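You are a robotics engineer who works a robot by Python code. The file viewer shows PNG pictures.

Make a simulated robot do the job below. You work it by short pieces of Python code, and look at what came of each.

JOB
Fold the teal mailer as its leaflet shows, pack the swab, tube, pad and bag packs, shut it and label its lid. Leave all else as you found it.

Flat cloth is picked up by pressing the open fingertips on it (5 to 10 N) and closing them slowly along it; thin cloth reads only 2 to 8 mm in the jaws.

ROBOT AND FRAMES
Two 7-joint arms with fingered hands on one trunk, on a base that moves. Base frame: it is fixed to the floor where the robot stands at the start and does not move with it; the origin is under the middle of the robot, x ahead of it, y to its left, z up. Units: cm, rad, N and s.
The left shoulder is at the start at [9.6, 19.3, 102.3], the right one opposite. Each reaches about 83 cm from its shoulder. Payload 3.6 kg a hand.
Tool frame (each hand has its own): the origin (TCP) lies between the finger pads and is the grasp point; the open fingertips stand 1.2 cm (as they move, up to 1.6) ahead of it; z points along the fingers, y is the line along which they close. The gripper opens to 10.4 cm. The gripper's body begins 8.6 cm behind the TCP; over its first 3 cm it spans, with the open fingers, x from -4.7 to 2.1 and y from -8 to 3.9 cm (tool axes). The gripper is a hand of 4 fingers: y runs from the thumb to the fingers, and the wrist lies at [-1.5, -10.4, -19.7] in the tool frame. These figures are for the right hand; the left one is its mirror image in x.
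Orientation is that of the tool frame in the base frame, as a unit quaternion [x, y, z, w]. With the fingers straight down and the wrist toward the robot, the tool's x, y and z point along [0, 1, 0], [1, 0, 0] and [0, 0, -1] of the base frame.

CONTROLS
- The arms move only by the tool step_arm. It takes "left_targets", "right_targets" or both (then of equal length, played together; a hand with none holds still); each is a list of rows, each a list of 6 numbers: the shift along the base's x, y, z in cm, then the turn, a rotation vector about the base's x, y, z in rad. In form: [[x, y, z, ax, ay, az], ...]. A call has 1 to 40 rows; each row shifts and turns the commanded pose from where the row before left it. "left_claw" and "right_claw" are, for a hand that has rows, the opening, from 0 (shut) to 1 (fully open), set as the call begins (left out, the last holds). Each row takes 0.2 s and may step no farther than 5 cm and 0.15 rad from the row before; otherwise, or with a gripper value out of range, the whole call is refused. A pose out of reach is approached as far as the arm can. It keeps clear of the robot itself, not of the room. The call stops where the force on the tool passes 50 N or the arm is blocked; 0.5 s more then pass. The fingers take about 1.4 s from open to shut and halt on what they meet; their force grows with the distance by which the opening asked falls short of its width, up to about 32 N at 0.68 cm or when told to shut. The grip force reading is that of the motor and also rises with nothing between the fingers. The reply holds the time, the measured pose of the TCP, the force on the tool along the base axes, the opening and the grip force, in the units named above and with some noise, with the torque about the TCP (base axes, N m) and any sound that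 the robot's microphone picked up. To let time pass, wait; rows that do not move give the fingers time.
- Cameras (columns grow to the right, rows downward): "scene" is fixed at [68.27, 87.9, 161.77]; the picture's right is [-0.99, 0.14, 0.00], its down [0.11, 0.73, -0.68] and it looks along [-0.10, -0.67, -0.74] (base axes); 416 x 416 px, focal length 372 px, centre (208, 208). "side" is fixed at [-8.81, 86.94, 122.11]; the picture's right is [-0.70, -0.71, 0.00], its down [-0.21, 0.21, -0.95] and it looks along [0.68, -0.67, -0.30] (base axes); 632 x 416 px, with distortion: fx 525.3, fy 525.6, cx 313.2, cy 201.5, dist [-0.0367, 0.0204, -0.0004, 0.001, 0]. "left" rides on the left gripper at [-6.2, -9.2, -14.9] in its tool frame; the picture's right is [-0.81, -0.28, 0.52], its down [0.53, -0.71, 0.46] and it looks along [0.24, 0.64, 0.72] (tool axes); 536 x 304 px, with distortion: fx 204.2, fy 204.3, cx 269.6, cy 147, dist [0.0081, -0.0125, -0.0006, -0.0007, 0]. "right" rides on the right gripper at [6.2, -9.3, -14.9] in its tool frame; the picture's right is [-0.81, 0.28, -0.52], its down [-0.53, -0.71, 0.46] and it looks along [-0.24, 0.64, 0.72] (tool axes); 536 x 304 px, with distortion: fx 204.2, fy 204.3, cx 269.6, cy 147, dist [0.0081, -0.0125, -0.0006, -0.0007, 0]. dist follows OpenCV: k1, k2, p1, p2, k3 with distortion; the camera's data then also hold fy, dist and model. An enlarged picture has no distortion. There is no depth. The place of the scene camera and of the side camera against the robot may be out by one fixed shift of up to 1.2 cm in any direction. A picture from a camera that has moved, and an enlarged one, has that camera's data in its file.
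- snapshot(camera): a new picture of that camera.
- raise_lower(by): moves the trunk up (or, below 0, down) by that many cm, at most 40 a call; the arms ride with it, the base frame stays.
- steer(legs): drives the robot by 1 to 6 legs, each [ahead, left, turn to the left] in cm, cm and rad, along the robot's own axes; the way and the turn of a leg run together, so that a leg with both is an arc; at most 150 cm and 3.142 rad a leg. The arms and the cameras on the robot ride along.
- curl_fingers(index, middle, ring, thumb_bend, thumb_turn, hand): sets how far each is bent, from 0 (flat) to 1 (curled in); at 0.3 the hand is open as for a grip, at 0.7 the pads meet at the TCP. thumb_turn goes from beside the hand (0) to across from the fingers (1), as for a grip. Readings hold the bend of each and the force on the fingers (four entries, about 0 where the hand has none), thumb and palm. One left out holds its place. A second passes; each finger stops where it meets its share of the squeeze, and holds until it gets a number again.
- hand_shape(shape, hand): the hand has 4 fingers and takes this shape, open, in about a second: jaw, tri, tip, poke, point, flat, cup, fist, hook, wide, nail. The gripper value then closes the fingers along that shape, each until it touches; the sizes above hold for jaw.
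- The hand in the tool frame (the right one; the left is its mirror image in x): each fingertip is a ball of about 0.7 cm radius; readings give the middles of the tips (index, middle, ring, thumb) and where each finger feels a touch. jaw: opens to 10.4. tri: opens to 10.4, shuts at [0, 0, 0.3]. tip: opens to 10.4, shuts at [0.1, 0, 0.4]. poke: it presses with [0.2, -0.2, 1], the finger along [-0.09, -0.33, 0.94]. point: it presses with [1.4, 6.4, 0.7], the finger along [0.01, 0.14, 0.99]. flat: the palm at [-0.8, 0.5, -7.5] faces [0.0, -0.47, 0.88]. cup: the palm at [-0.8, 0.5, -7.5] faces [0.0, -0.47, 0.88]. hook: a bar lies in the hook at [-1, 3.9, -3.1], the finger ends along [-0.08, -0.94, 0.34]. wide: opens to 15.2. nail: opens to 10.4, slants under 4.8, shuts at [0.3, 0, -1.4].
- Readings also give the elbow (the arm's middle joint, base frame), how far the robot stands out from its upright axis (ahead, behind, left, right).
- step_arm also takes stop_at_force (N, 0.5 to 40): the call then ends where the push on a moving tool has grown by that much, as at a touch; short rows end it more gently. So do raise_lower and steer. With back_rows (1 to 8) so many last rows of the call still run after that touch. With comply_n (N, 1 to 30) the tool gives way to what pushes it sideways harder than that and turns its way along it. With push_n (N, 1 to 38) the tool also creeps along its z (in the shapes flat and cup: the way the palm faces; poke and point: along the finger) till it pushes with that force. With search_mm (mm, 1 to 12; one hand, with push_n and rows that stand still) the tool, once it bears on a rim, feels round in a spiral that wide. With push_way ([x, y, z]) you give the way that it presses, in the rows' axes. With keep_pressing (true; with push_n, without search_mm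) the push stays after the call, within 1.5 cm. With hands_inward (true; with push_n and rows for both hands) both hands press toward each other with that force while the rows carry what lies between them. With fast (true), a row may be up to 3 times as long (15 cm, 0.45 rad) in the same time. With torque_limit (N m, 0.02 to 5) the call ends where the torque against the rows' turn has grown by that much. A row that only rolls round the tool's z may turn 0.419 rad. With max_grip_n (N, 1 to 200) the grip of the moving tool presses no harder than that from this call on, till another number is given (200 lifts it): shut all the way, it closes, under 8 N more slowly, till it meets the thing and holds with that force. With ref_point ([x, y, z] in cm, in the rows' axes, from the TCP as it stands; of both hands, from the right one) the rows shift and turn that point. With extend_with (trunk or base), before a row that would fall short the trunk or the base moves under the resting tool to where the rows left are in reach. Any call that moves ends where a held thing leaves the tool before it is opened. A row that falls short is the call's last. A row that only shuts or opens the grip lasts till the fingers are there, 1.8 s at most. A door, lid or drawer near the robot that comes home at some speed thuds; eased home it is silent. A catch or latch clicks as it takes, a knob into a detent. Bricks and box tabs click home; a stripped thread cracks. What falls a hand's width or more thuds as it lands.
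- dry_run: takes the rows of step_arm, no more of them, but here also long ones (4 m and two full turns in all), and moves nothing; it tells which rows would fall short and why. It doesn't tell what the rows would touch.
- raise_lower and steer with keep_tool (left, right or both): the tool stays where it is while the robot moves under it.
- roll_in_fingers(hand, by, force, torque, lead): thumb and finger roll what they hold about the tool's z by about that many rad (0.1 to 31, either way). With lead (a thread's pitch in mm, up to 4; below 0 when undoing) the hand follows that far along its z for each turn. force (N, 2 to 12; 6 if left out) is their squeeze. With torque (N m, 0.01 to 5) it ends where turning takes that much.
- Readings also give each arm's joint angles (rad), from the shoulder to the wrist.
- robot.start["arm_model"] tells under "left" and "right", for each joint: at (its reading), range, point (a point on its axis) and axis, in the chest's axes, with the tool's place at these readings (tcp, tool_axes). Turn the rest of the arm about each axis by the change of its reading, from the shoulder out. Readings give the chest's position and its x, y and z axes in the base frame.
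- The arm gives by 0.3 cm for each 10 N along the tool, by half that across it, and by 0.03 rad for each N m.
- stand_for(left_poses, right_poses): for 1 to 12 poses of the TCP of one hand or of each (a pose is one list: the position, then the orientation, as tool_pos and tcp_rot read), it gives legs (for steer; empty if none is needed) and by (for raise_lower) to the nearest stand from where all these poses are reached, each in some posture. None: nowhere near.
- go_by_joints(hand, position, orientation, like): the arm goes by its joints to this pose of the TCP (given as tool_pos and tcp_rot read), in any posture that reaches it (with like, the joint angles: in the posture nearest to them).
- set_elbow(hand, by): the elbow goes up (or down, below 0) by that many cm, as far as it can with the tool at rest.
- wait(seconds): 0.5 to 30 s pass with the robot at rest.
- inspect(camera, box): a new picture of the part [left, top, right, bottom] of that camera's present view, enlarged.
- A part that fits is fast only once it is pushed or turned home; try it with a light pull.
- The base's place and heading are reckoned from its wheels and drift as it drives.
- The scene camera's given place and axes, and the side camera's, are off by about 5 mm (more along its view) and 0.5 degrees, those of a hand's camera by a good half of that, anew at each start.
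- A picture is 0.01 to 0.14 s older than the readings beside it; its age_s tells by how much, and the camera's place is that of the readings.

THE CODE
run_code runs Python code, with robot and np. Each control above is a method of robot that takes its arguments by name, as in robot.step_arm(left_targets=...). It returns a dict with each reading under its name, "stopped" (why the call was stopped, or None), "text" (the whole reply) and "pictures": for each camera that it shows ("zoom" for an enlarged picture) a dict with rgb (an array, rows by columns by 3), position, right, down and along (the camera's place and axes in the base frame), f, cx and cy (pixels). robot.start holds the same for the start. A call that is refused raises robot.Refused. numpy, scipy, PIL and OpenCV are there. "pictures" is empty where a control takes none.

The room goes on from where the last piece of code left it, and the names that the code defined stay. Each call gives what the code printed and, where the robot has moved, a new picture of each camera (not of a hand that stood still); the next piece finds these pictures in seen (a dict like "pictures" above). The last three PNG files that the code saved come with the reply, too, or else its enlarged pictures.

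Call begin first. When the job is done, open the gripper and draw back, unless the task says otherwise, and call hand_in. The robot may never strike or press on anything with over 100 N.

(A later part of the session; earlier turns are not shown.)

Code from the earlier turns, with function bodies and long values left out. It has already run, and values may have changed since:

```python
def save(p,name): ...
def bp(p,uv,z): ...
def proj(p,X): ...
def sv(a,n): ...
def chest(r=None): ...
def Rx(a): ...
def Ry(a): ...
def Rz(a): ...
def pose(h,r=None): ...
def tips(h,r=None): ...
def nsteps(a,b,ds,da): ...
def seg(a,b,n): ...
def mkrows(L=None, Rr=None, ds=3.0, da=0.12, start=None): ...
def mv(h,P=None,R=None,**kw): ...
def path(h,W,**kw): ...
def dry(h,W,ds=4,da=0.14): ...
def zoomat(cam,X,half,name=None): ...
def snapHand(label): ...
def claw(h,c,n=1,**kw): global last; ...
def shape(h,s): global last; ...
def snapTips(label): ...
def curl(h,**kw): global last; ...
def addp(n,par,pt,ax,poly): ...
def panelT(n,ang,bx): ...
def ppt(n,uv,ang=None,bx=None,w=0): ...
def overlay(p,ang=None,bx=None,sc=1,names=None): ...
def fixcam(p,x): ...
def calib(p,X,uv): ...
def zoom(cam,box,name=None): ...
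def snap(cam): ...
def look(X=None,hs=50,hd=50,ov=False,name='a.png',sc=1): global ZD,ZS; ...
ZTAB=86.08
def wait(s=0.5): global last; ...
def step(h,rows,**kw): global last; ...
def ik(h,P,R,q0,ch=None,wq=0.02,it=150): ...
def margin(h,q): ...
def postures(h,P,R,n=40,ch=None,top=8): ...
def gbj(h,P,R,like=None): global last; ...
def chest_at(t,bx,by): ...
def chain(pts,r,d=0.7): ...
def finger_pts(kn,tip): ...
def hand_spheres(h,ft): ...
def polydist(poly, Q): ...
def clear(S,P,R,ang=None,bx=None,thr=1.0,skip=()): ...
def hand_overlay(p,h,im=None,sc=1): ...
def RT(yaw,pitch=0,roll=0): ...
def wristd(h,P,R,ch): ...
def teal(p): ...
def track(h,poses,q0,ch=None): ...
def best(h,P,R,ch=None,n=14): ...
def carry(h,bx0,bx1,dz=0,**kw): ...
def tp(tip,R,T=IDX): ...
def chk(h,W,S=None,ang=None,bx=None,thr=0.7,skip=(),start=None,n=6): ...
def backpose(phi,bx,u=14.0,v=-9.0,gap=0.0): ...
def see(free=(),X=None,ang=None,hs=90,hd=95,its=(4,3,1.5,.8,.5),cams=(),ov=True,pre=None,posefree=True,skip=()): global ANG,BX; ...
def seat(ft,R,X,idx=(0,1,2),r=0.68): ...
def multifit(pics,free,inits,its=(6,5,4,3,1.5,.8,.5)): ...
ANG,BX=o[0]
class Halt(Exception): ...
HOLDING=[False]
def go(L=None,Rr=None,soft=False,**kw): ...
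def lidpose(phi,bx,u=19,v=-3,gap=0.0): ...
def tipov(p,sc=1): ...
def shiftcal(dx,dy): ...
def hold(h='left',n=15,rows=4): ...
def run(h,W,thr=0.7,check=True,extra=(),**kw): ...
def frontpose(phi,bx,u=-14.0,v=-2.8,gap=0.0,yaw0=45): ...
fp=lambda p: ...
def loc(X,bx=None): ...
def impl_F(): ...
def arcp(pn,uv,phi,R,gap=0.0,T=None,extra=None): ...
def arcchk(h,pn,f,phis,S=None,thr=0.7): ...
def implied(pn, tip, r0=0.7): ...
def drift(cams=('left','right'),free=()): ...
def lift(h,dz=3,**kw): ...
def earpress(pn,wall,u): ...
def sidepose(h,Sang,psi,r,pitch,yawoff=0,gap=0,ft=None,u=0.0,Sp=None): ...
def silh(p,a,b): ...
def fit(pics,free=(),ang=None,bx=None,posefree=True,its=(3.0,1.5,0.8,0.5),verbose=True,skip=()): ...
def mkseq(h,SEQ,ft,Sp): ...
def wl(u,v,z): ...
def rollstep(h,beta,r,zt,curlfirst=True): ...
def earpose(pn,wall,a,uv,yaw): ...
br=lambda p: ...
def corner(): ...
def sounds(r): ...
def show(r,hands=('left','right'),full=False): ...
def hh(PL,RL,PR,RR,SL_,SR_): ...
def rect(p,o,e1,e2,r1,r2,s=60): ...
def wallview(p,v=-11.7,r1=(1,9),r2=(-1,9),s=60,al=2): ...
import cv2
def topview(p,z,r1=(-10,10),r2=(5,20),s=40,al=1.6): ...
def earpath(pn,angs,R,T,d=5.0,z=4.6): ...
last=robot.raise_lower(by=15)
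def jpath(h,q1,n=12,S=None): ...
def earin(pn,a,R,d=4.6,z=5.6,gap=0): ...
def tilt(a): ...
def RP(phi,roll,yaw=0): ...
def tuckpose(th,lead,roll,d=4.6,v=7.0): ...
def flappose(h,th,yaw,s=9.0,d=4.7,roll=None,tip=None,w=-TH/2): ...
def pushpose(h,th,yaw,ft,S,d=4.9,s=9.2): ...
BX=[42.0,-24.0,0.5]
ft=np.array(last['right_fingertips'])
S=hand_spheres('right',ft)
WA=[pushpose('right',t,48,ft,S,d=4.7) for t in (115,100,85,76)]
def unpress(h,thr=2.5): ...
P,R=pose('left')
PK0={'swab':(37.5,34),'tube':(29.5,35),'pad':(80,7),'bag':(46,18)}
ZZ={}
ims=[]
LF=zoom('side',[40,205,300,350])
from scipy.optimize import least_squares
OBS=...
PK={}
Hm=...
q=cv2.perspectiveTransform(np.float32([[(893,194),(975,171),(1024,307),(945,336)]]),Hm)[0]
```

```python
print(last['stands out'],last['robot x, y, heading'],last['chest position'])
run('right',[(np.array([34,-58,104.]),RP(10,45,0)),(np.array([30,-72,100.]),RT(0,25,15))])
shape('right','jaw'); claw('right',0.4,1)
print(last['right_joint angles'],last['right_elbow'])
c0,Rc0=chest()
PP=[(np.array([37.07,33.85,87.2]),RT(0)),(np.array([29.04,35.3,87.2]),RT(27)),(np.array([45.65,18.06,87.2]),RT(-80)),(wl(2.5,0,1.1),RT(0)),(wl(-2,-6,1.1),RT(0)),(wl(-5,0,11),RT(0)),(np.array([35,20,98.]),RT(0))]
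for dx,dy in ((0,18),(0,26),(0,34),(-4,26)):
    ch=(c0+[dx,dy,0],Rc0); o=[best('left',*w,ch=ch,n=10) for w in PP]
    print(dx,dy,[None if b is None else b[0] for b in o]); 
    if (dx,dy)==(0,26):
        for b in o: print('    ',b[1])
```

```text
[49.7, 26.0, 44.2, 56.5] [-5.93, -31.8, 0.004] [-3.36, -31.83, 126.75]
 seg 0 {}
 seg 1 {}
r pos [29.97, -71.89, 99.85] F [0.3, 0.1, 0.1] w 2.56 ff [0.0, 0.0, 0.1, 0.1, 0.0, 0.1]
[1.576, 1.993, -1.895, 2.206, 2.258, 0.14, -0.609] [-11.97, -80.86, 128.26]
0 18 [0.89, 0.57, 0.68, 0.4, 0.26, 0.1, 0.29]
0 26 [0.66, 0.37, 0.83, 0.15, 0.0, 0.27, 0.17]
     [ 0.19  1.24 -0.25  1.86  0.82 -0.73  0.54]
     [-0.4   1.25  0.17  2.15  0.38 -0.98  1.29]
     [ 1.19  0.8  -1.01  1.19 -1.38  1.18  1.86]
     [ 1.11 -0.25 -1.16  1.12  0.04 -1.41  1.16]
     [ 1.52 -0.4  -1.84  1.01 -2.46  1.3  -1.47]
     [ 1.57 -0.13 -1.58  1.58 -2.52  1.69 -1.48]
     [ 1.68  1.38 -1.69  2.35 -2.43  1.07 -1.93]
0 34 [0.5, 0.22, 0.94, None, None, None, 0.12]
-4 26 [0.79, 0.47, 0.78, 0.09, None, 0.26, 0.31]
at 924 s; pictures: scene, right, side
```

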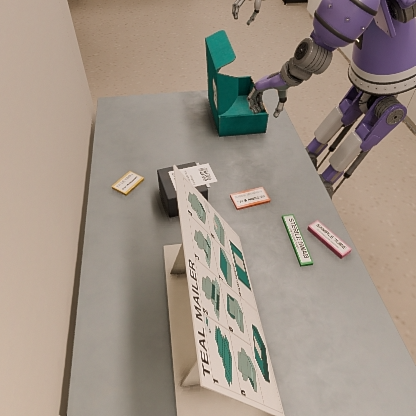

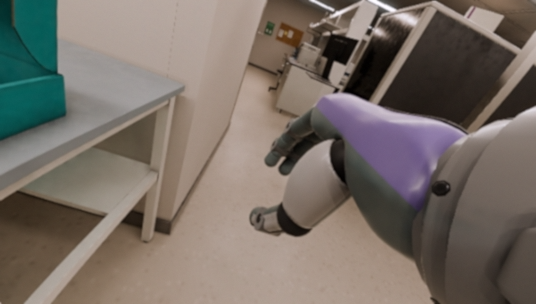

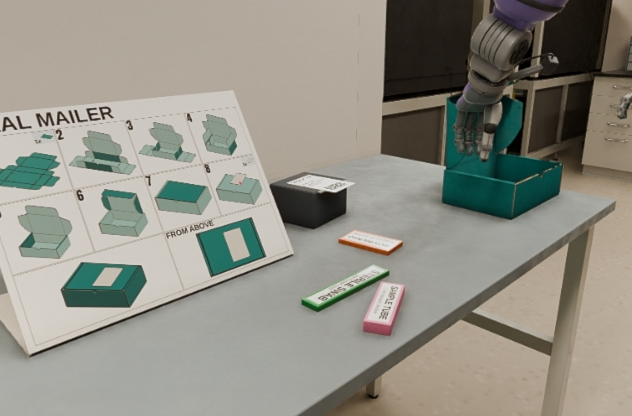

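```python
b0,o=drift(free=('lid',)); print(b0)
last=robot.steer(legs=[[0,14,0]]); show(last); print(last['robot x, y, heading'])
b0,o=drift(free=('lid',)); print(b0)
Pt=np.array([37.,26,99.]); Rt=RT(0)
q,e,el=ik('left',Pt,Rt,[0.6,1.2,-0.6,1.9,0.8,-0.9,0.7]); print(q,e,last['left_joint angles']); jpath('left',q,n=9)
```

```text
fit bx [ 41.51 -23.85  -0.1 ] {'lid': 1.0} n [246, 243] med 0.05
fit bx [ 41.73 -24.07  -0.08] {'lid': 3.5} n [213] med 0.03
fit bx [ 41.13 -24.64   1.11] {'lid': 2.3} n [69] med 0.01
drift [[0.22, -0.22, 0.01], [-0.38, -0.79, 1.21]]
[41.50720627528164, -23.849343510830654, -0.09826762392706576]
l pos [37.07, 11.58, 100.86] F [-0.5, 0.3, -0.4] w 3.45 ff [0.0, 0.0, 0.0, 0.1, 0.0, 0.0]
r pos [29.87, -57.46, 99.83] F [-0.1, -0.7, -0.7] w 4.3 ff [0.0, 0.1, 0.0, 0.0, 0.1, 0.1]
[-6.18, -17.17, 0.004]
fit bx [ 41.6  -23.95  -0.45] {'lid': 1.3} n [235, 226] med 0.07
fit bx [ 41.64 -24.12  -0.21] {'lid': 2.6} n [129] med 0.0
fit bx [ 41.4  -24.59   0.38] {'lid': 2.1} n [108] med 0.0
drift [[0.03, -0.17, 0.25], [-0.2, -0.64, 0.83]]
[41.6031603217813, -23.94643819002838, -0.4530809579111806]
[ 0.47  1.71 -0.53  1.93  1.24 -0.59  0.54] 1.48475756763168e-05 [-0.316, 2.555, -0.232, 1.986, 0.969, 0.391, 0.873]
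0.0 [ 37.  12. 101.] [ 16.  20. 145.] []
0.12 [ 39.  16. 102.] [ 13.  22. 145.] []
0.25 [ 39.  20. 103.] [ 10.  25. 144.] []
0.38 [ 39.  23. 104.] [  7.  27. 143.] []
0.5 [ 39.  26. 104.] [  5.  29. 141.] []
0.62 [ 38.  27. 103.] [  3.  30. 139.] []
0.75 [ 38.  28. 102.] [  1.  31. 136.] []
0.88 [ 37.  27. 100.] [  0.  32. 133.] []
1.0 [37. 26. 99.] [  0.  33. 130.] []
at 926 s; pictures: scene, right, left, side, a.png
```

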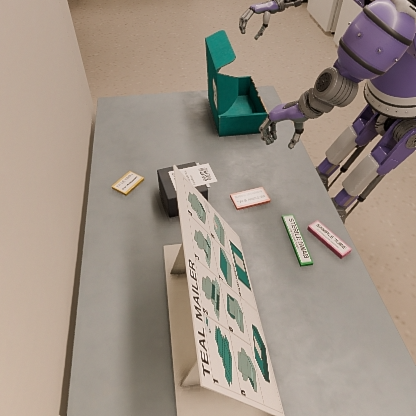

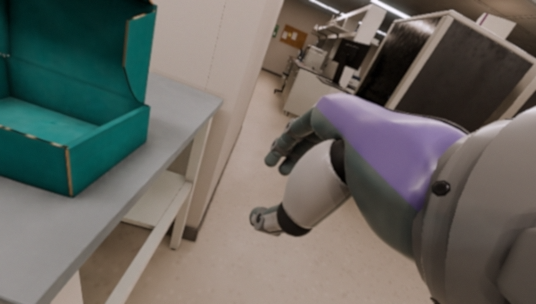

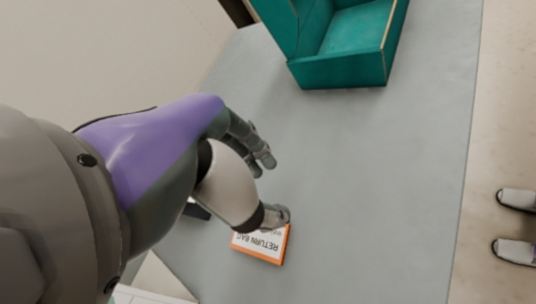

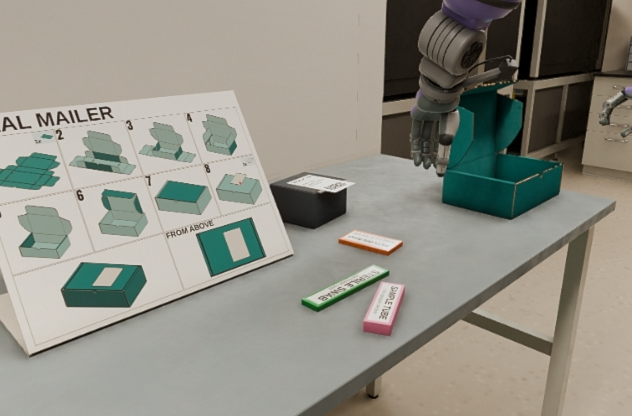

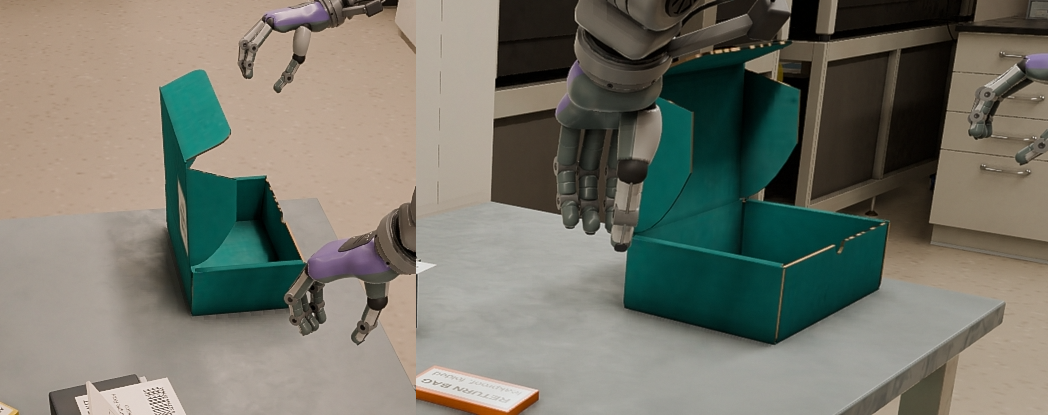

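```python
BX=list(b0)
q,e,el=ik('left',Pt,Rt,[0.9,1.2,-1.0,1.9,0.8,-1.0,0.8]); print(q)
gbj('left',Pt,Rt,like=q); print(last['left_joint angles'])
claw('left',0.5,2)
def pkcorners(x,top=True):
    return np.array([np.array([x[0],x[1],(x[6] if len(x)>6 else ZTAB)+(x[5] if top else 0)])+Rz(x[2])@[a*x[3]/2,b*x[4]/2,0] for a,b in ((-1,-1),(1,-1),(1,1),(-1,1))])
def pkov(p,names,sc=2):
    im=cv2.resize(p['rgb'],None,fx=sc,fy=sc,interpolation=cv2.INTER_CUBIC)
    for n in names:
        C=pkcorners(PK[n]); pts=np.vstack([np.linspace(C[i],C[(i+1)%4],8) for i in range(4)])
        cv2.polylines(im,[((proj(p,pts)+0.5)*sc-0.5).round().astype(np.int32)],True,(255,0,0),1)
    return im
x=PK['swab']; R=RT(x[2]+90-6); Pg=np.array([x[0],x[1]-0.2,ZTAB+1.1])
run('left',[(Pg+[0,0,4],R)],extra=[(Pg,R)])
L=snap('left'); sv(pkov(L,['swab','tube']),'b.png'); print(last['left_joint angles'],last['left_fingertips'])
```

```text
[ 0.9   1.66 -0.89  1.93  1.23 -0.66  0.49]
[0.833, 1.677, -0.824, 1.95, 1.227, -0.649, 0.513]
 seg 0 {}
l pos [37.25, 34.03, 91.06] F [0.1, -0.7, -0.3] w 4.93 ff [0.0, 0.1, 0.1, 0.0, 0.0, 0.0]
[0.749, 1.545, -0.897, 1.531, 1.74, -0.468, -0.258] [[-0.59, 3.24, 0.43], [1.05, 3.3, 0.41], [2.74, 3.42, 0.02], [0.01, -3.36, 0.25]]
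at 931 s; pictures: scene, left, side, b.png
```

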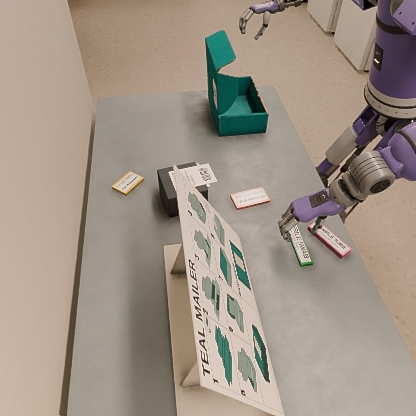

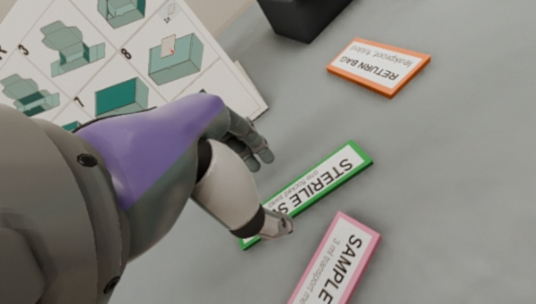

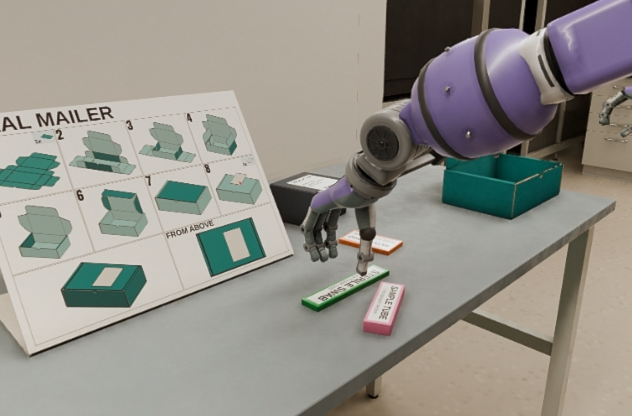

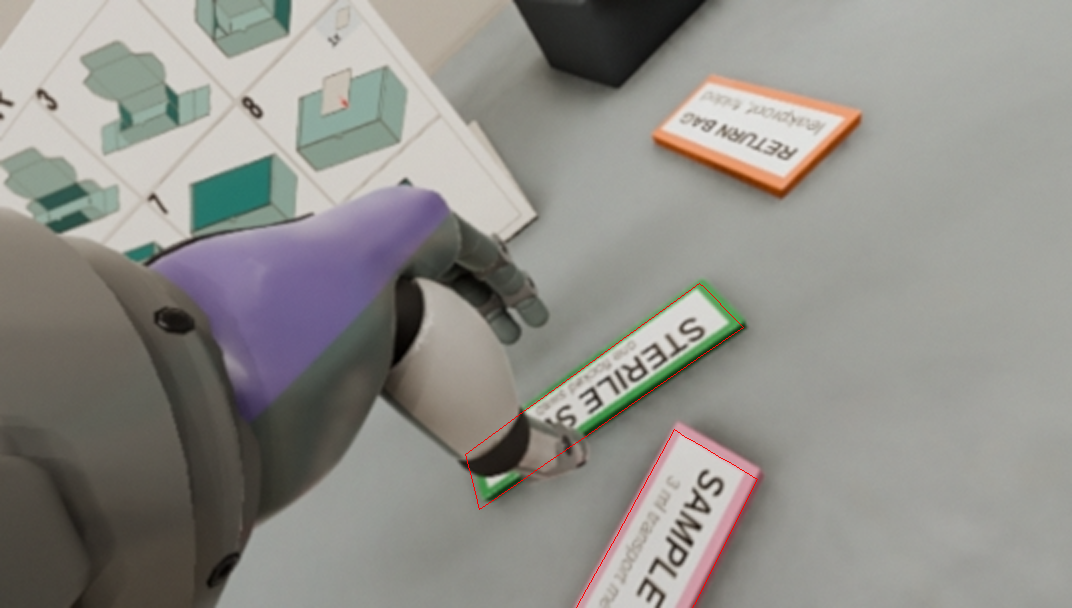

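```python
def pick(h,Pg,R,grip=10,up=2.5):
    mv(h,Pg+[0,0,0.6],R,ds=1.0,stop_at_force=3,quiet=True)
    r=step(h,[[0,0,-0.2,0,0,0]]*6,stop_at_force=2.5); show(r,[h]); print('tips z-table',np.round(tips(h)[:,2]-ZTAB,2))
    r=step(h,[[0,0,0.06,0,0,0]])
    r=claw(h,0,7,max_grip_n=grip); show(r,[h]); HOLDING[0]=True
    r=step(h,[[0,0,up/4,0,0,0]]*4+[[0]*6]*3); show(r,[h]); print('mean',r[h+'_mean force'])
Pg=np.array([x[0]+0.05,x[1]-0.6,ZTAB+1.1])
pick('left',Pg,R)
L=snap('left'); sv(pkov(L,['swab','tube']),'b.png'); look([37,33,89],hs=35,hd=45)
```

```text
STOPPED: stopped in row 6 (left hand): the force on the tool changed by as much as was asked; the commanded pose now lies on the row's line, as far along as the tool got
l pos [37.1, 33.04, 87.2] F [0.0, -0.6, -0.5] w 5.24 ff [0.3, 0.1, 0.1, 0.0, 0.1, 0.0]
   ## ["stopped in row 6 (left hand): the force on the tool changed by as much as was asked; the commanded pose now lies on the row's line, as far along as the tool got"]
tips z-table [0.68 0.71 1.1  0.87]
l pos [36.98, 33.0, 87.38] F [0.0, 0.1, -0.2] w 2.59 ff [6.0, 2.2, 1.3, 0.0, 9.5, 0.1]
  >> left_touch: [[-0.59, 1.49, 0.35], [1.16, 1.41, 0.42], [2.73, 1.15, 0.37], [0.03, -1.72, 0.2]]
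l pos [36.89, 33.01, 89.59] F [-0.2, -0.2, -1.0] w 2.62 ff [6.7, 2.0, 1.0, 0.0, 9.7, 0.0]
  >> left_touch: [[-0.65, 1.55, 0.29], [1.11, 1.46, 0.49], [2.86, 1.34, 0.69], [0.12, -1.68, 0.32]]
mean [-0.09, -0.41, -0.15]
at 938 s; pictures: scene, left, side, b.png, a.png
```

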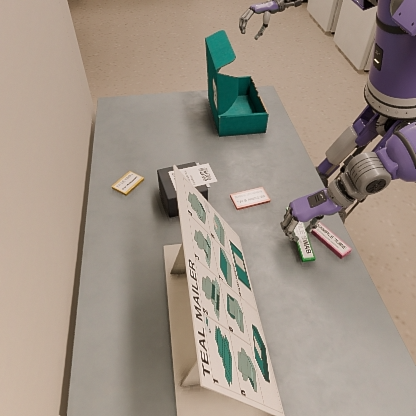

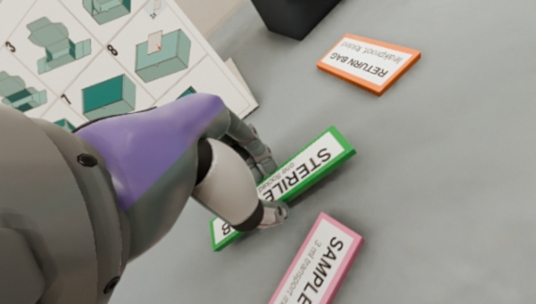

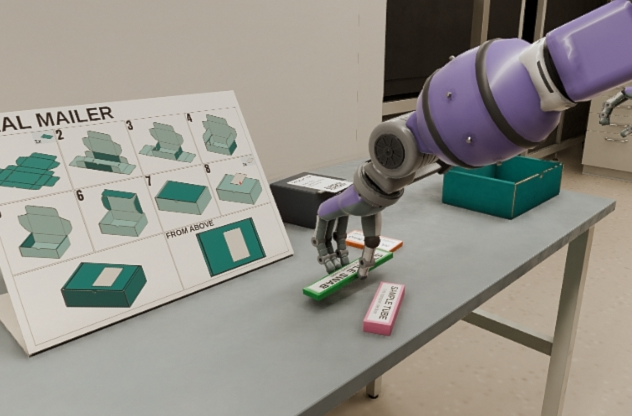

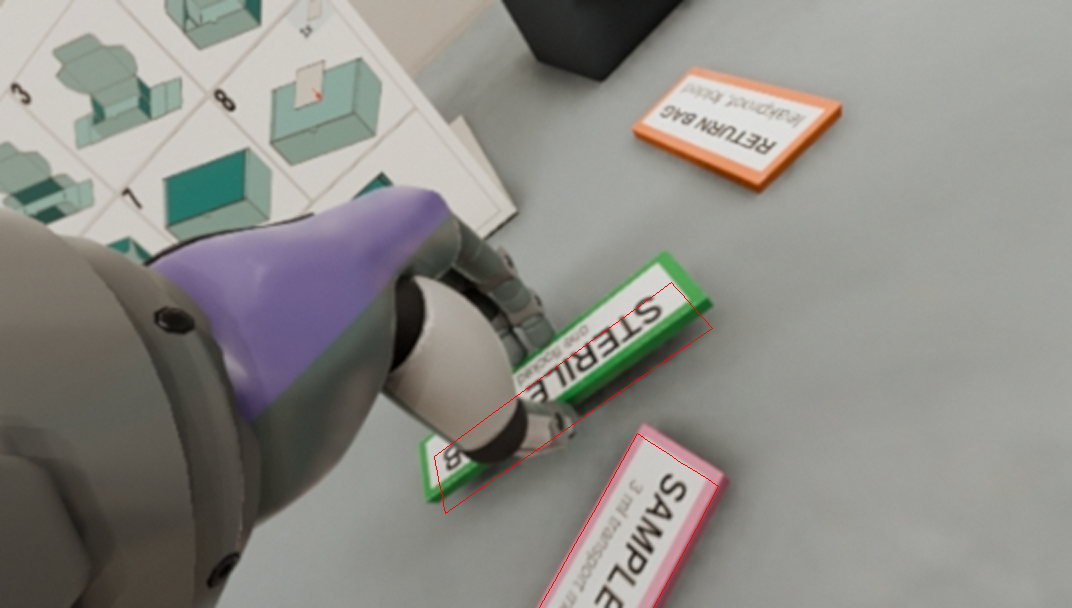

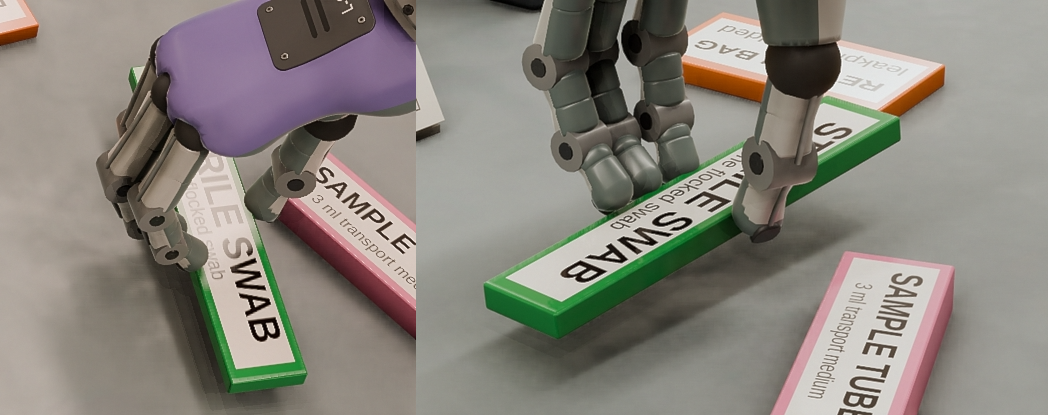

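```python
P,R0_=pose('left'); Rb=RT(BX[2]-6)
W=[(P+[0,0,9],R0_),(np.array([36,8,99.]),Rb),(wl(-5.5,1,12),Rb),(wl(1.5,-0.3,10),Rb)]
E=[(wl(2.3,-0.3,5),Rb),(wl(2.3,-0.3,1.2),Rb)]
chk('left',W+E,thr=1.2)
run('left',W,check=False,extra=E,ds=2.5)
print(last['left_joint angles'],last['left_width'])
pics=see(free=('lid',),X=[BX[0]+2,BX[1],96],its=(2,1,.6),hs=60,hd=75)
```

```text
seg 0 {}
 seg 1 {}
 seg 2 {}
 seg 3 {}
 seg 4 {'middle-lid': 1.0, 'index-lid': 1.2, 'middle-B': 1.1}
 seg 5 {'index-B': 0.9, 'index-lid': 1.1, 'middle-B': 0.7, 'middle-lid': 0.9, 'ring-B': 1.0, 'ring-lid': 1.2, 'index-floor': 0.2, 'middle-floor': 0.1, 'middle-TABLE': 0.4, 'thumb-floor': 0.1, 'thumb-TABLE': 0.4, 'index-TABLE': 0.4, 'ring-floor': 0.5, 'ring-TABLE': 0.8}
l pos [43.37, -24.19, 96.38] F [0.1, 0.2, 0.6] w 2.42 ff [6.5, 2.5, 0.1, 0.0, 9.0, 0.1]
  >> left_touch: [[-0.56, 1.53, 0.46], [1.02, 1.57, 0.72], -, [0.07, -1.7, 0.41]]
[1.267, 0.183, -1.175, 1.752, 0.377, -1.634, 1.114] 2.42
fit bx [ 41.49 -23.78   0.11] {'lid': 1.1} n [248, 219] med 0.08
at 945 s; pictures: scene, left, side, a.png
```

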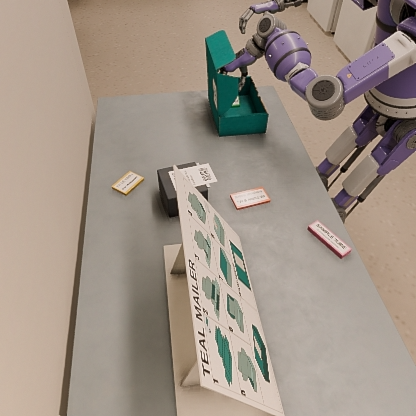

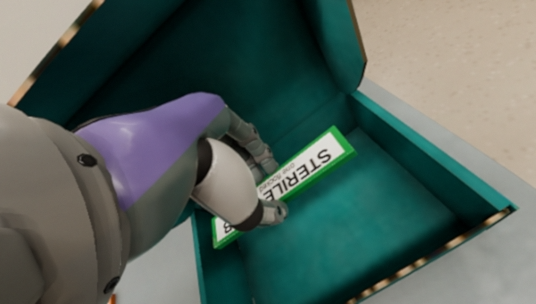

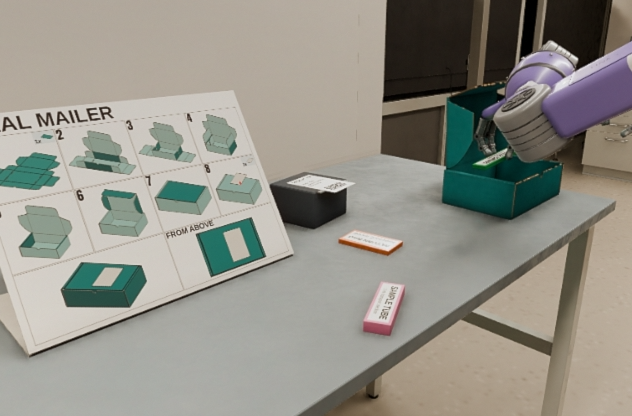

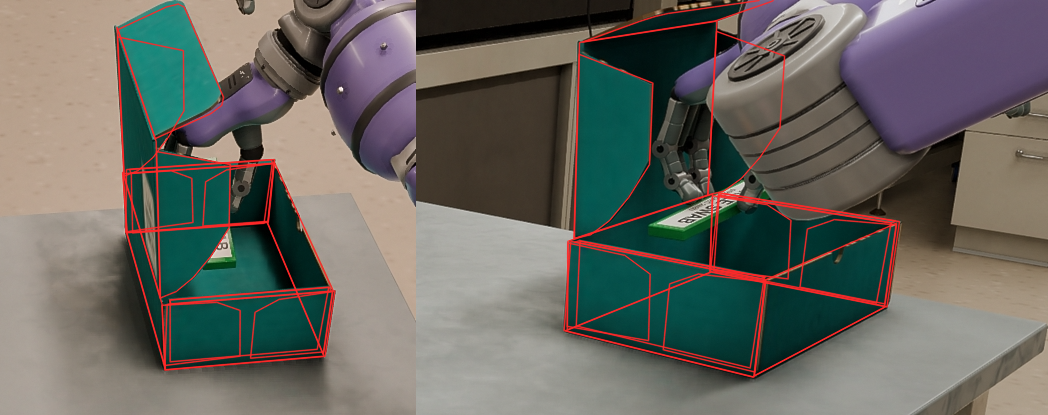

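```python
def put(h,u,v,z,R,c,out=(-5.5,None,12)):
    path(h,[(wl(u,v,z+3),R),(wl(u,v,z+0.9),R)],ds=1.0,stop_at_force=3,quiet=True)
    r=step(h,[[0,0,-0.2,0,0,0]]*7,stop_at_force=2.0); show(r,[h]); print(loc(pose(h)[0]))
    r=step(h,[[0,0,0.1,0,0,0]])
    HOLDING[0]=False; claw(h,c,5); show(last,[h])
    P,_=pose(h); l=loc(P)
    path(h,[(wl(l[0],l[1],l[2]+2.5),R),(wl(min(l[0],1),l[1],10.5),R)],ds=1.2,stop_at_force=3,quiet=True)
    path(h,[(wl(out[0],l[1] if out[1] is None else out[1],out[2]),R)],quiet=True)
put('left',2.0,-0.4,1.2,Rb,0.42,out=(-5.5,1,12))
pics=see(free=('lid',),X=[BX[0]+2,BX[1],96],its=(2,1,.6),hs=60,hd=75)
sv(topview(snap('left'),0.8,r1=(-9,9),r2=(-13,13),s=25),'b.png')
```

```text
STOPPED: stopped in row 4 (left hand): the held thing left the tool; the commanded pose is now the measured one
l pos [43.48, -24.54, 88.24] F [0.4, 0.0, 2.5] w 1.28 ff [2.4, 0.1, 0.0, 0.1, 0.0, 0.1]
  >> left_touch: [[-0.92, 0.59, 0.85], -, -, -]
   ## ['stopped in row 4 (left hand): the held thing left the tool; the commanded pose is now the measured one']
[ 1.99 -0.77  1.88]
l pos [43.41, -24.56, 88.24] F [-0.2, 0.6, -0.3] w 4.24 ff [0.2, 0.0, 0.0, 0.0, 0.0, 0.0]
fit bx [ 41.53 -23.79   0.07] {'lid': 1.1} n [248, 217] med 0.08
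at 957 s; pictures: scene, left, side, a.png, b.png
```

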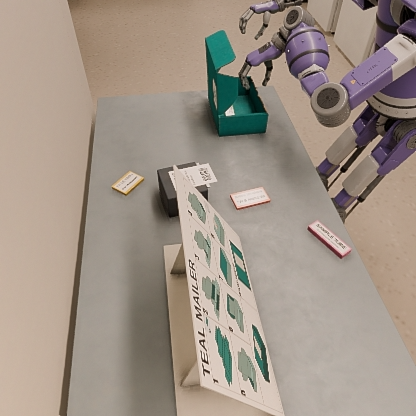

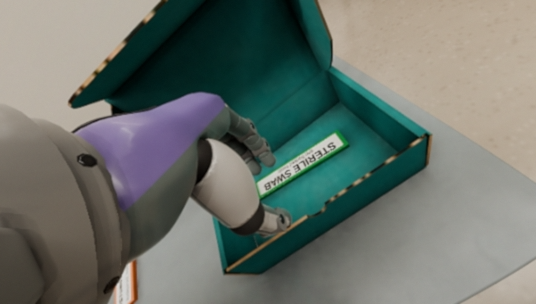

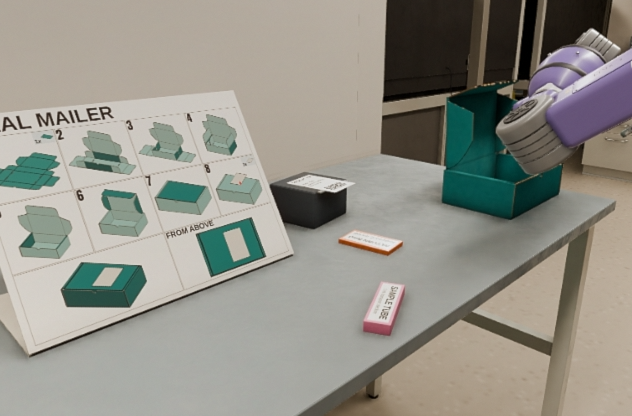

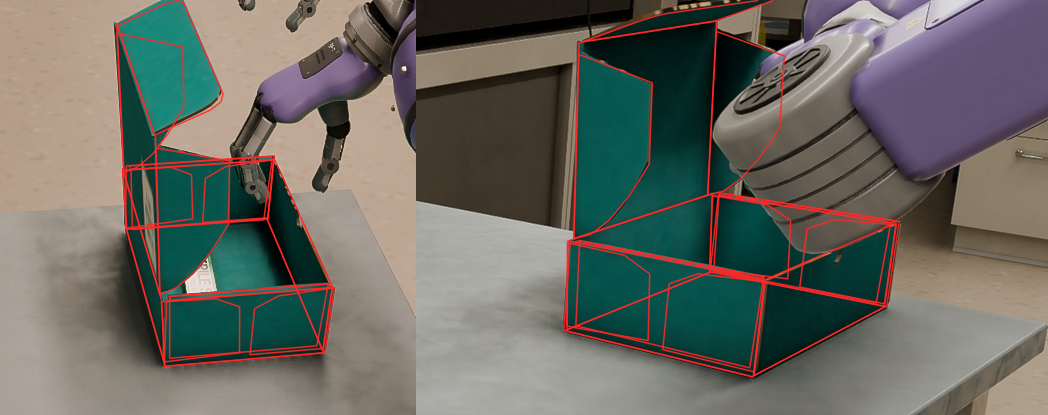

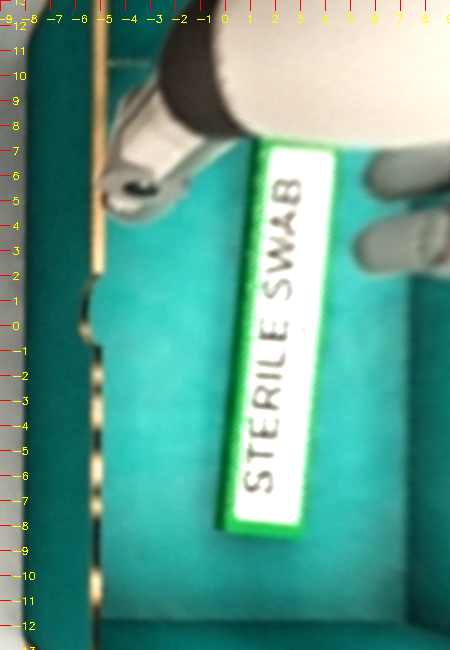

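```python
x=PK['tube']; R=RT(x[2]+90-6); Pg=np.array([x[0]+0.05,x[1]-0.4,ZTAB+1.1])+R@[-0.2,0,0]
claw('left',0.55,1)
run('left',[(np.array([35,-5,99.]),RT(-6)),(np.array([35,22,98.]),RT(5)),(Pg+[0,0,4.5],R)],extra=[(Pg,R)],quiet=True)
L=snap('left'); sv(pkov(L,['tube']),'b.png')
def pick(h,Pg,R,grip=10,up=2.5,press=2.5):
    mv(h,Pg+[0,0,0.6],R,ds=1.0,stop_at_force=3,quiet=True)
    r=step(h,[[0,0,-0.2,0,0,0]]*6,stop_at_force=2.5); print('tips z-table',np.round(tips(h)[:,2]-ZTAB,2))
    r=claw(h,0,7,max_grip_n=grip,push_n=press,push_way=[0,0,-1]); show(r,[h]); HOLDING[0]=True; print('tips z-table',np.round(tips(h)[:,2]-ZTAB,2))
    r=step(h,[[0,0,up/4,0,0,0]]*4+[[0]*6]*2); show(r,[h]); print('mean',r[h+'_mean force'])
pick('left',Pg,R,grip=8,up=3)
look([x[0],x[1],89],hs=35,hd=45)
```

```text
seg 0 {}
 seg 1 {}
 seg 2 {}
tips z-table [0.8  0.71 1.17 0.83]
l pos [29.16, 34.59, 87.25] F [0.0, 0.0, 2.7] w 3.01 ff [7.9, 1.5, 1.6, 0.0, 8.3, 0.1]
  >> left_touch: [[-0.68, 1.91, 0.67], [1.07, 1.53, 0.39], [2.67, 1.33, 0.02], [-0.01, -1.91, 0.39]]
tips z-table [0.73 0.74 1.12 0.9 ]
l pos [29.06, 34.56, 90.15] F [0.2, -0.2, 0.1] w 2.75 ff [4.4, 1.7, 2.0, 0.0, 8.2, 0.0]
  >> left_touch: [[-0.66, 1.72, 0.4], [1.13, 1.44, 0.42], [2.69, 1.29, 0.03], [0.09, -1.9, 0.27]]
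mean [-0.04, 0.11, -0.23]
at 970 s; pictures: scene, left, side, b.png, a.png
```

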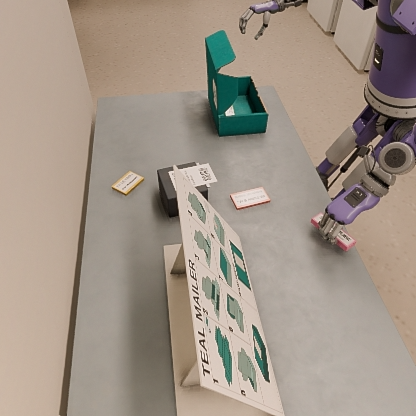

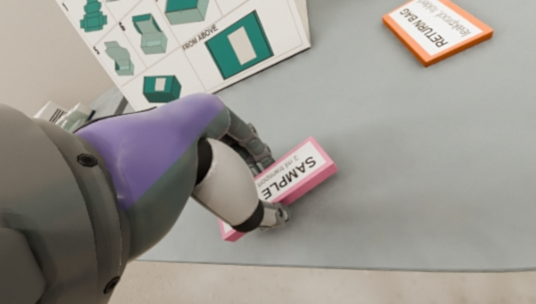

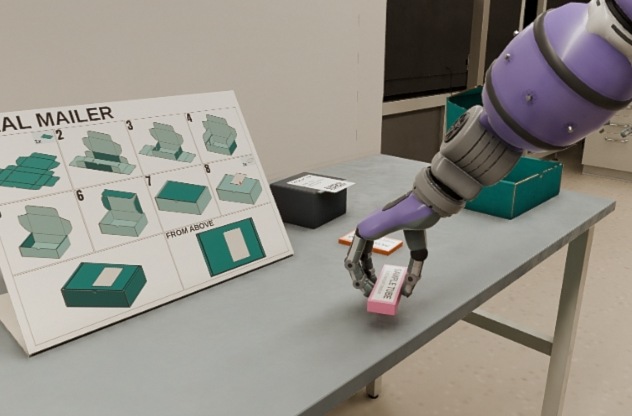

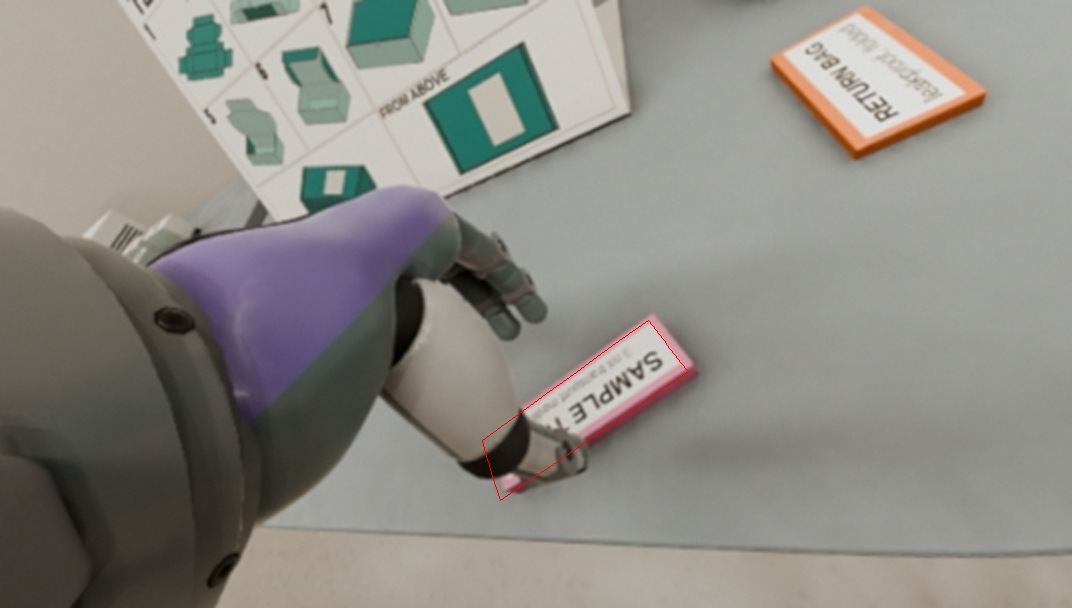

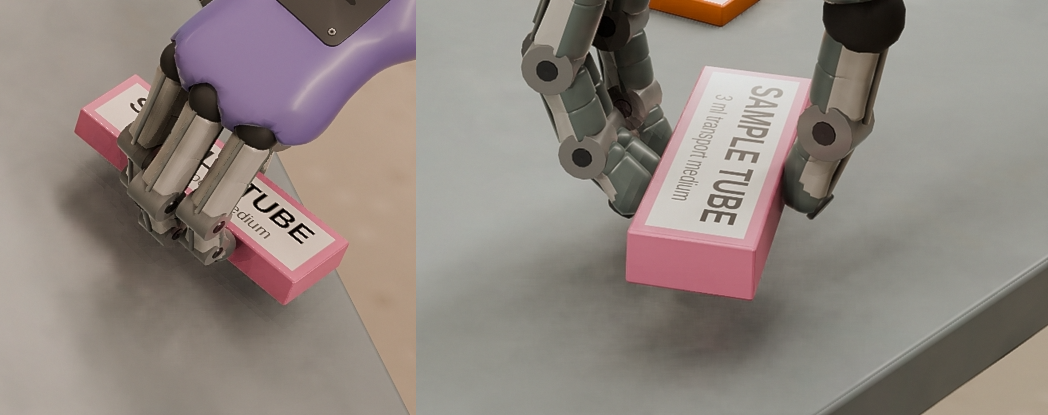

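```python
P,R0_=pose('left'); Rb=RT(BX[2]-7)
W=[(P+[0,0,8],R0_),(np.array([35,8,99.]),Rb),(wl(-5.5,3.3,12),Rb),(wl(-2.2,3.3,10),Rb)]
E=[(wl(-2.2,3.3,5),Rb),(wl(-2.2,3.3,1.2),Rb)]
chk('left',W+E,thr=1.2)
run('left',W,check=False,extra=E,ds=2.5)
put('left',-2.2,3.3,1.2,Rb,0.42,out=(-5.5,1,12))
pics=see(free=('lid',),X=[BX[0]+2,BX[1],96],its=(2,1,.6),hs=60,hd=75)
sv(topview(snap('left'),0.8,r1=(-9,9),r2=(-13,13),s=25),'b.png')
```

```text
seg 0 {}
 seg 1 {}
 seg 2 {}
 seg 3 {}
 seg 4 {'thumb-F': 0.3}
 seg 5 {'thumb-F': 0.3, 'thenar-F': 0.0, 'index-floor': 0.2, 'middle-floor': 0.1, 'middle-TABLE': 0.4, 'thumb-floor': 0.2, 'index-TABLE': 0.5, 'ring-floor': 0.5, 'ring-TABLE': 0.8, 'thumb-TABLE': 0.5}
l pos [39.57, -20.37, 96.27] F [-0.2, 0.0, -0.5] w 2.73 ff [4.5, 1.6, 1.9, 0.0, 8.1, 0.0]
  >> left_touch: [[-0.64, 1.66, 0.4], [1.06, 1.5, 0.37], [2.71, 1.31, 0.02], [0.17, -1.83, 0.26]]
STOPPED: stopped in row 7 (left hand): the force on the tool changed by as much as was asked; the commanded pose now lies on the row's line, as far along as the tool got
l pos [39.17, -20.44, 87.56] F [-0.2, 0.1, 0.0] w 2.87 ff [4.7, 1.9, 1.8, 0.0, 8.3, 0.0]
  >> left_touch: [[-0.72, 1.68, 0.39], [0.98, 1.84, 0.39], [2.7, 1.31, 0.04], [0.02, -1.84, 0.27]]
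   ## ["stopped in row 7 (left hand): the force on the tool changed by as much as was asked; the commanded pose now lies on the row's line, as far along as the tool got"]
[-2.35  3.35  1.2 ]
l pos [39.25, -20.5, 87.66] F [0.3, 0.3, 0.8] w 4.32 ff [0.0, 0.1, 0.0, 0.1, 0.0, 0.1]
fit bx [ 41.55 -23.8    0.05] {'lid': 1.1} n [250, 203] med 0.08
at 989 s; pictures: scene, left, side, a.png, b.png
```

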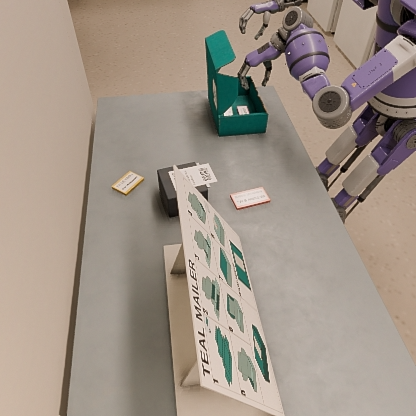

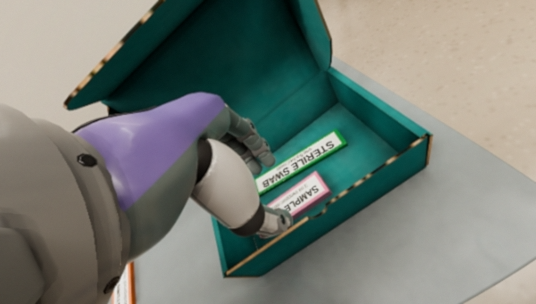

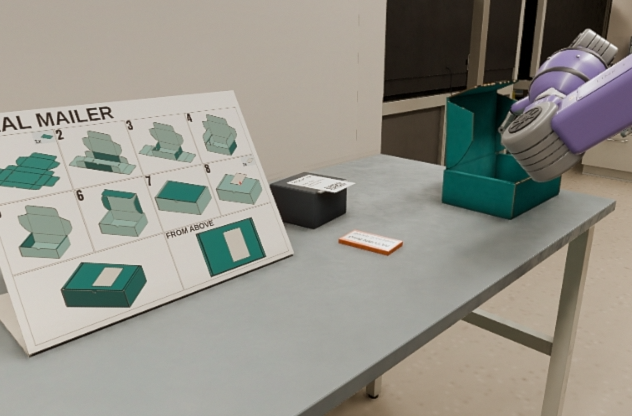

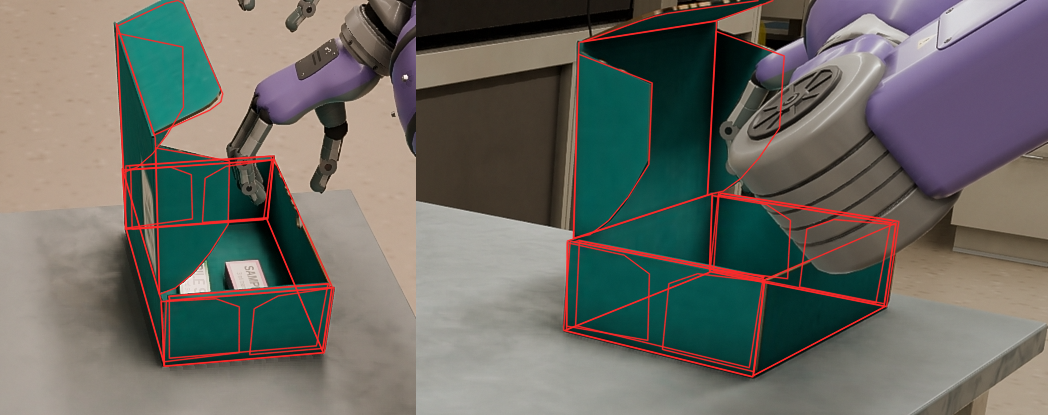

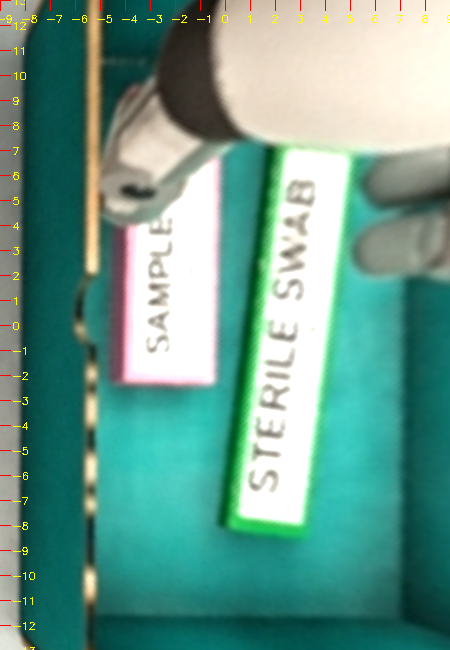

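```python
run('left',[(np.array([35,-5,100.]),RT(-6)),(np.array([42,3,103.]),RT(-10,15))],quiet=True)
DS=zoomat('scene',[63,15,92],42); DD=zoomat('side',[63,15,91],36)
sv(np.hstack([cv2.resize(DS['rgb'],None,fx=2,fy=2,interpolation=cv2.INTER_CUBIC)]),'a.png'); sv(cv2.convertScaleAbs(cv2.resize(DD['rgb'],None,fx=2,fy=2,interpolation=cv2.INTER_CUBIC),alpha=1.2,beta=10),'b.png')
save(snap('left'),'c.png')
```

```text
seg 0 {}
 seg 1 {}
at 991 s; pictures: scene, left, side, a.png, b.png, c.png
```

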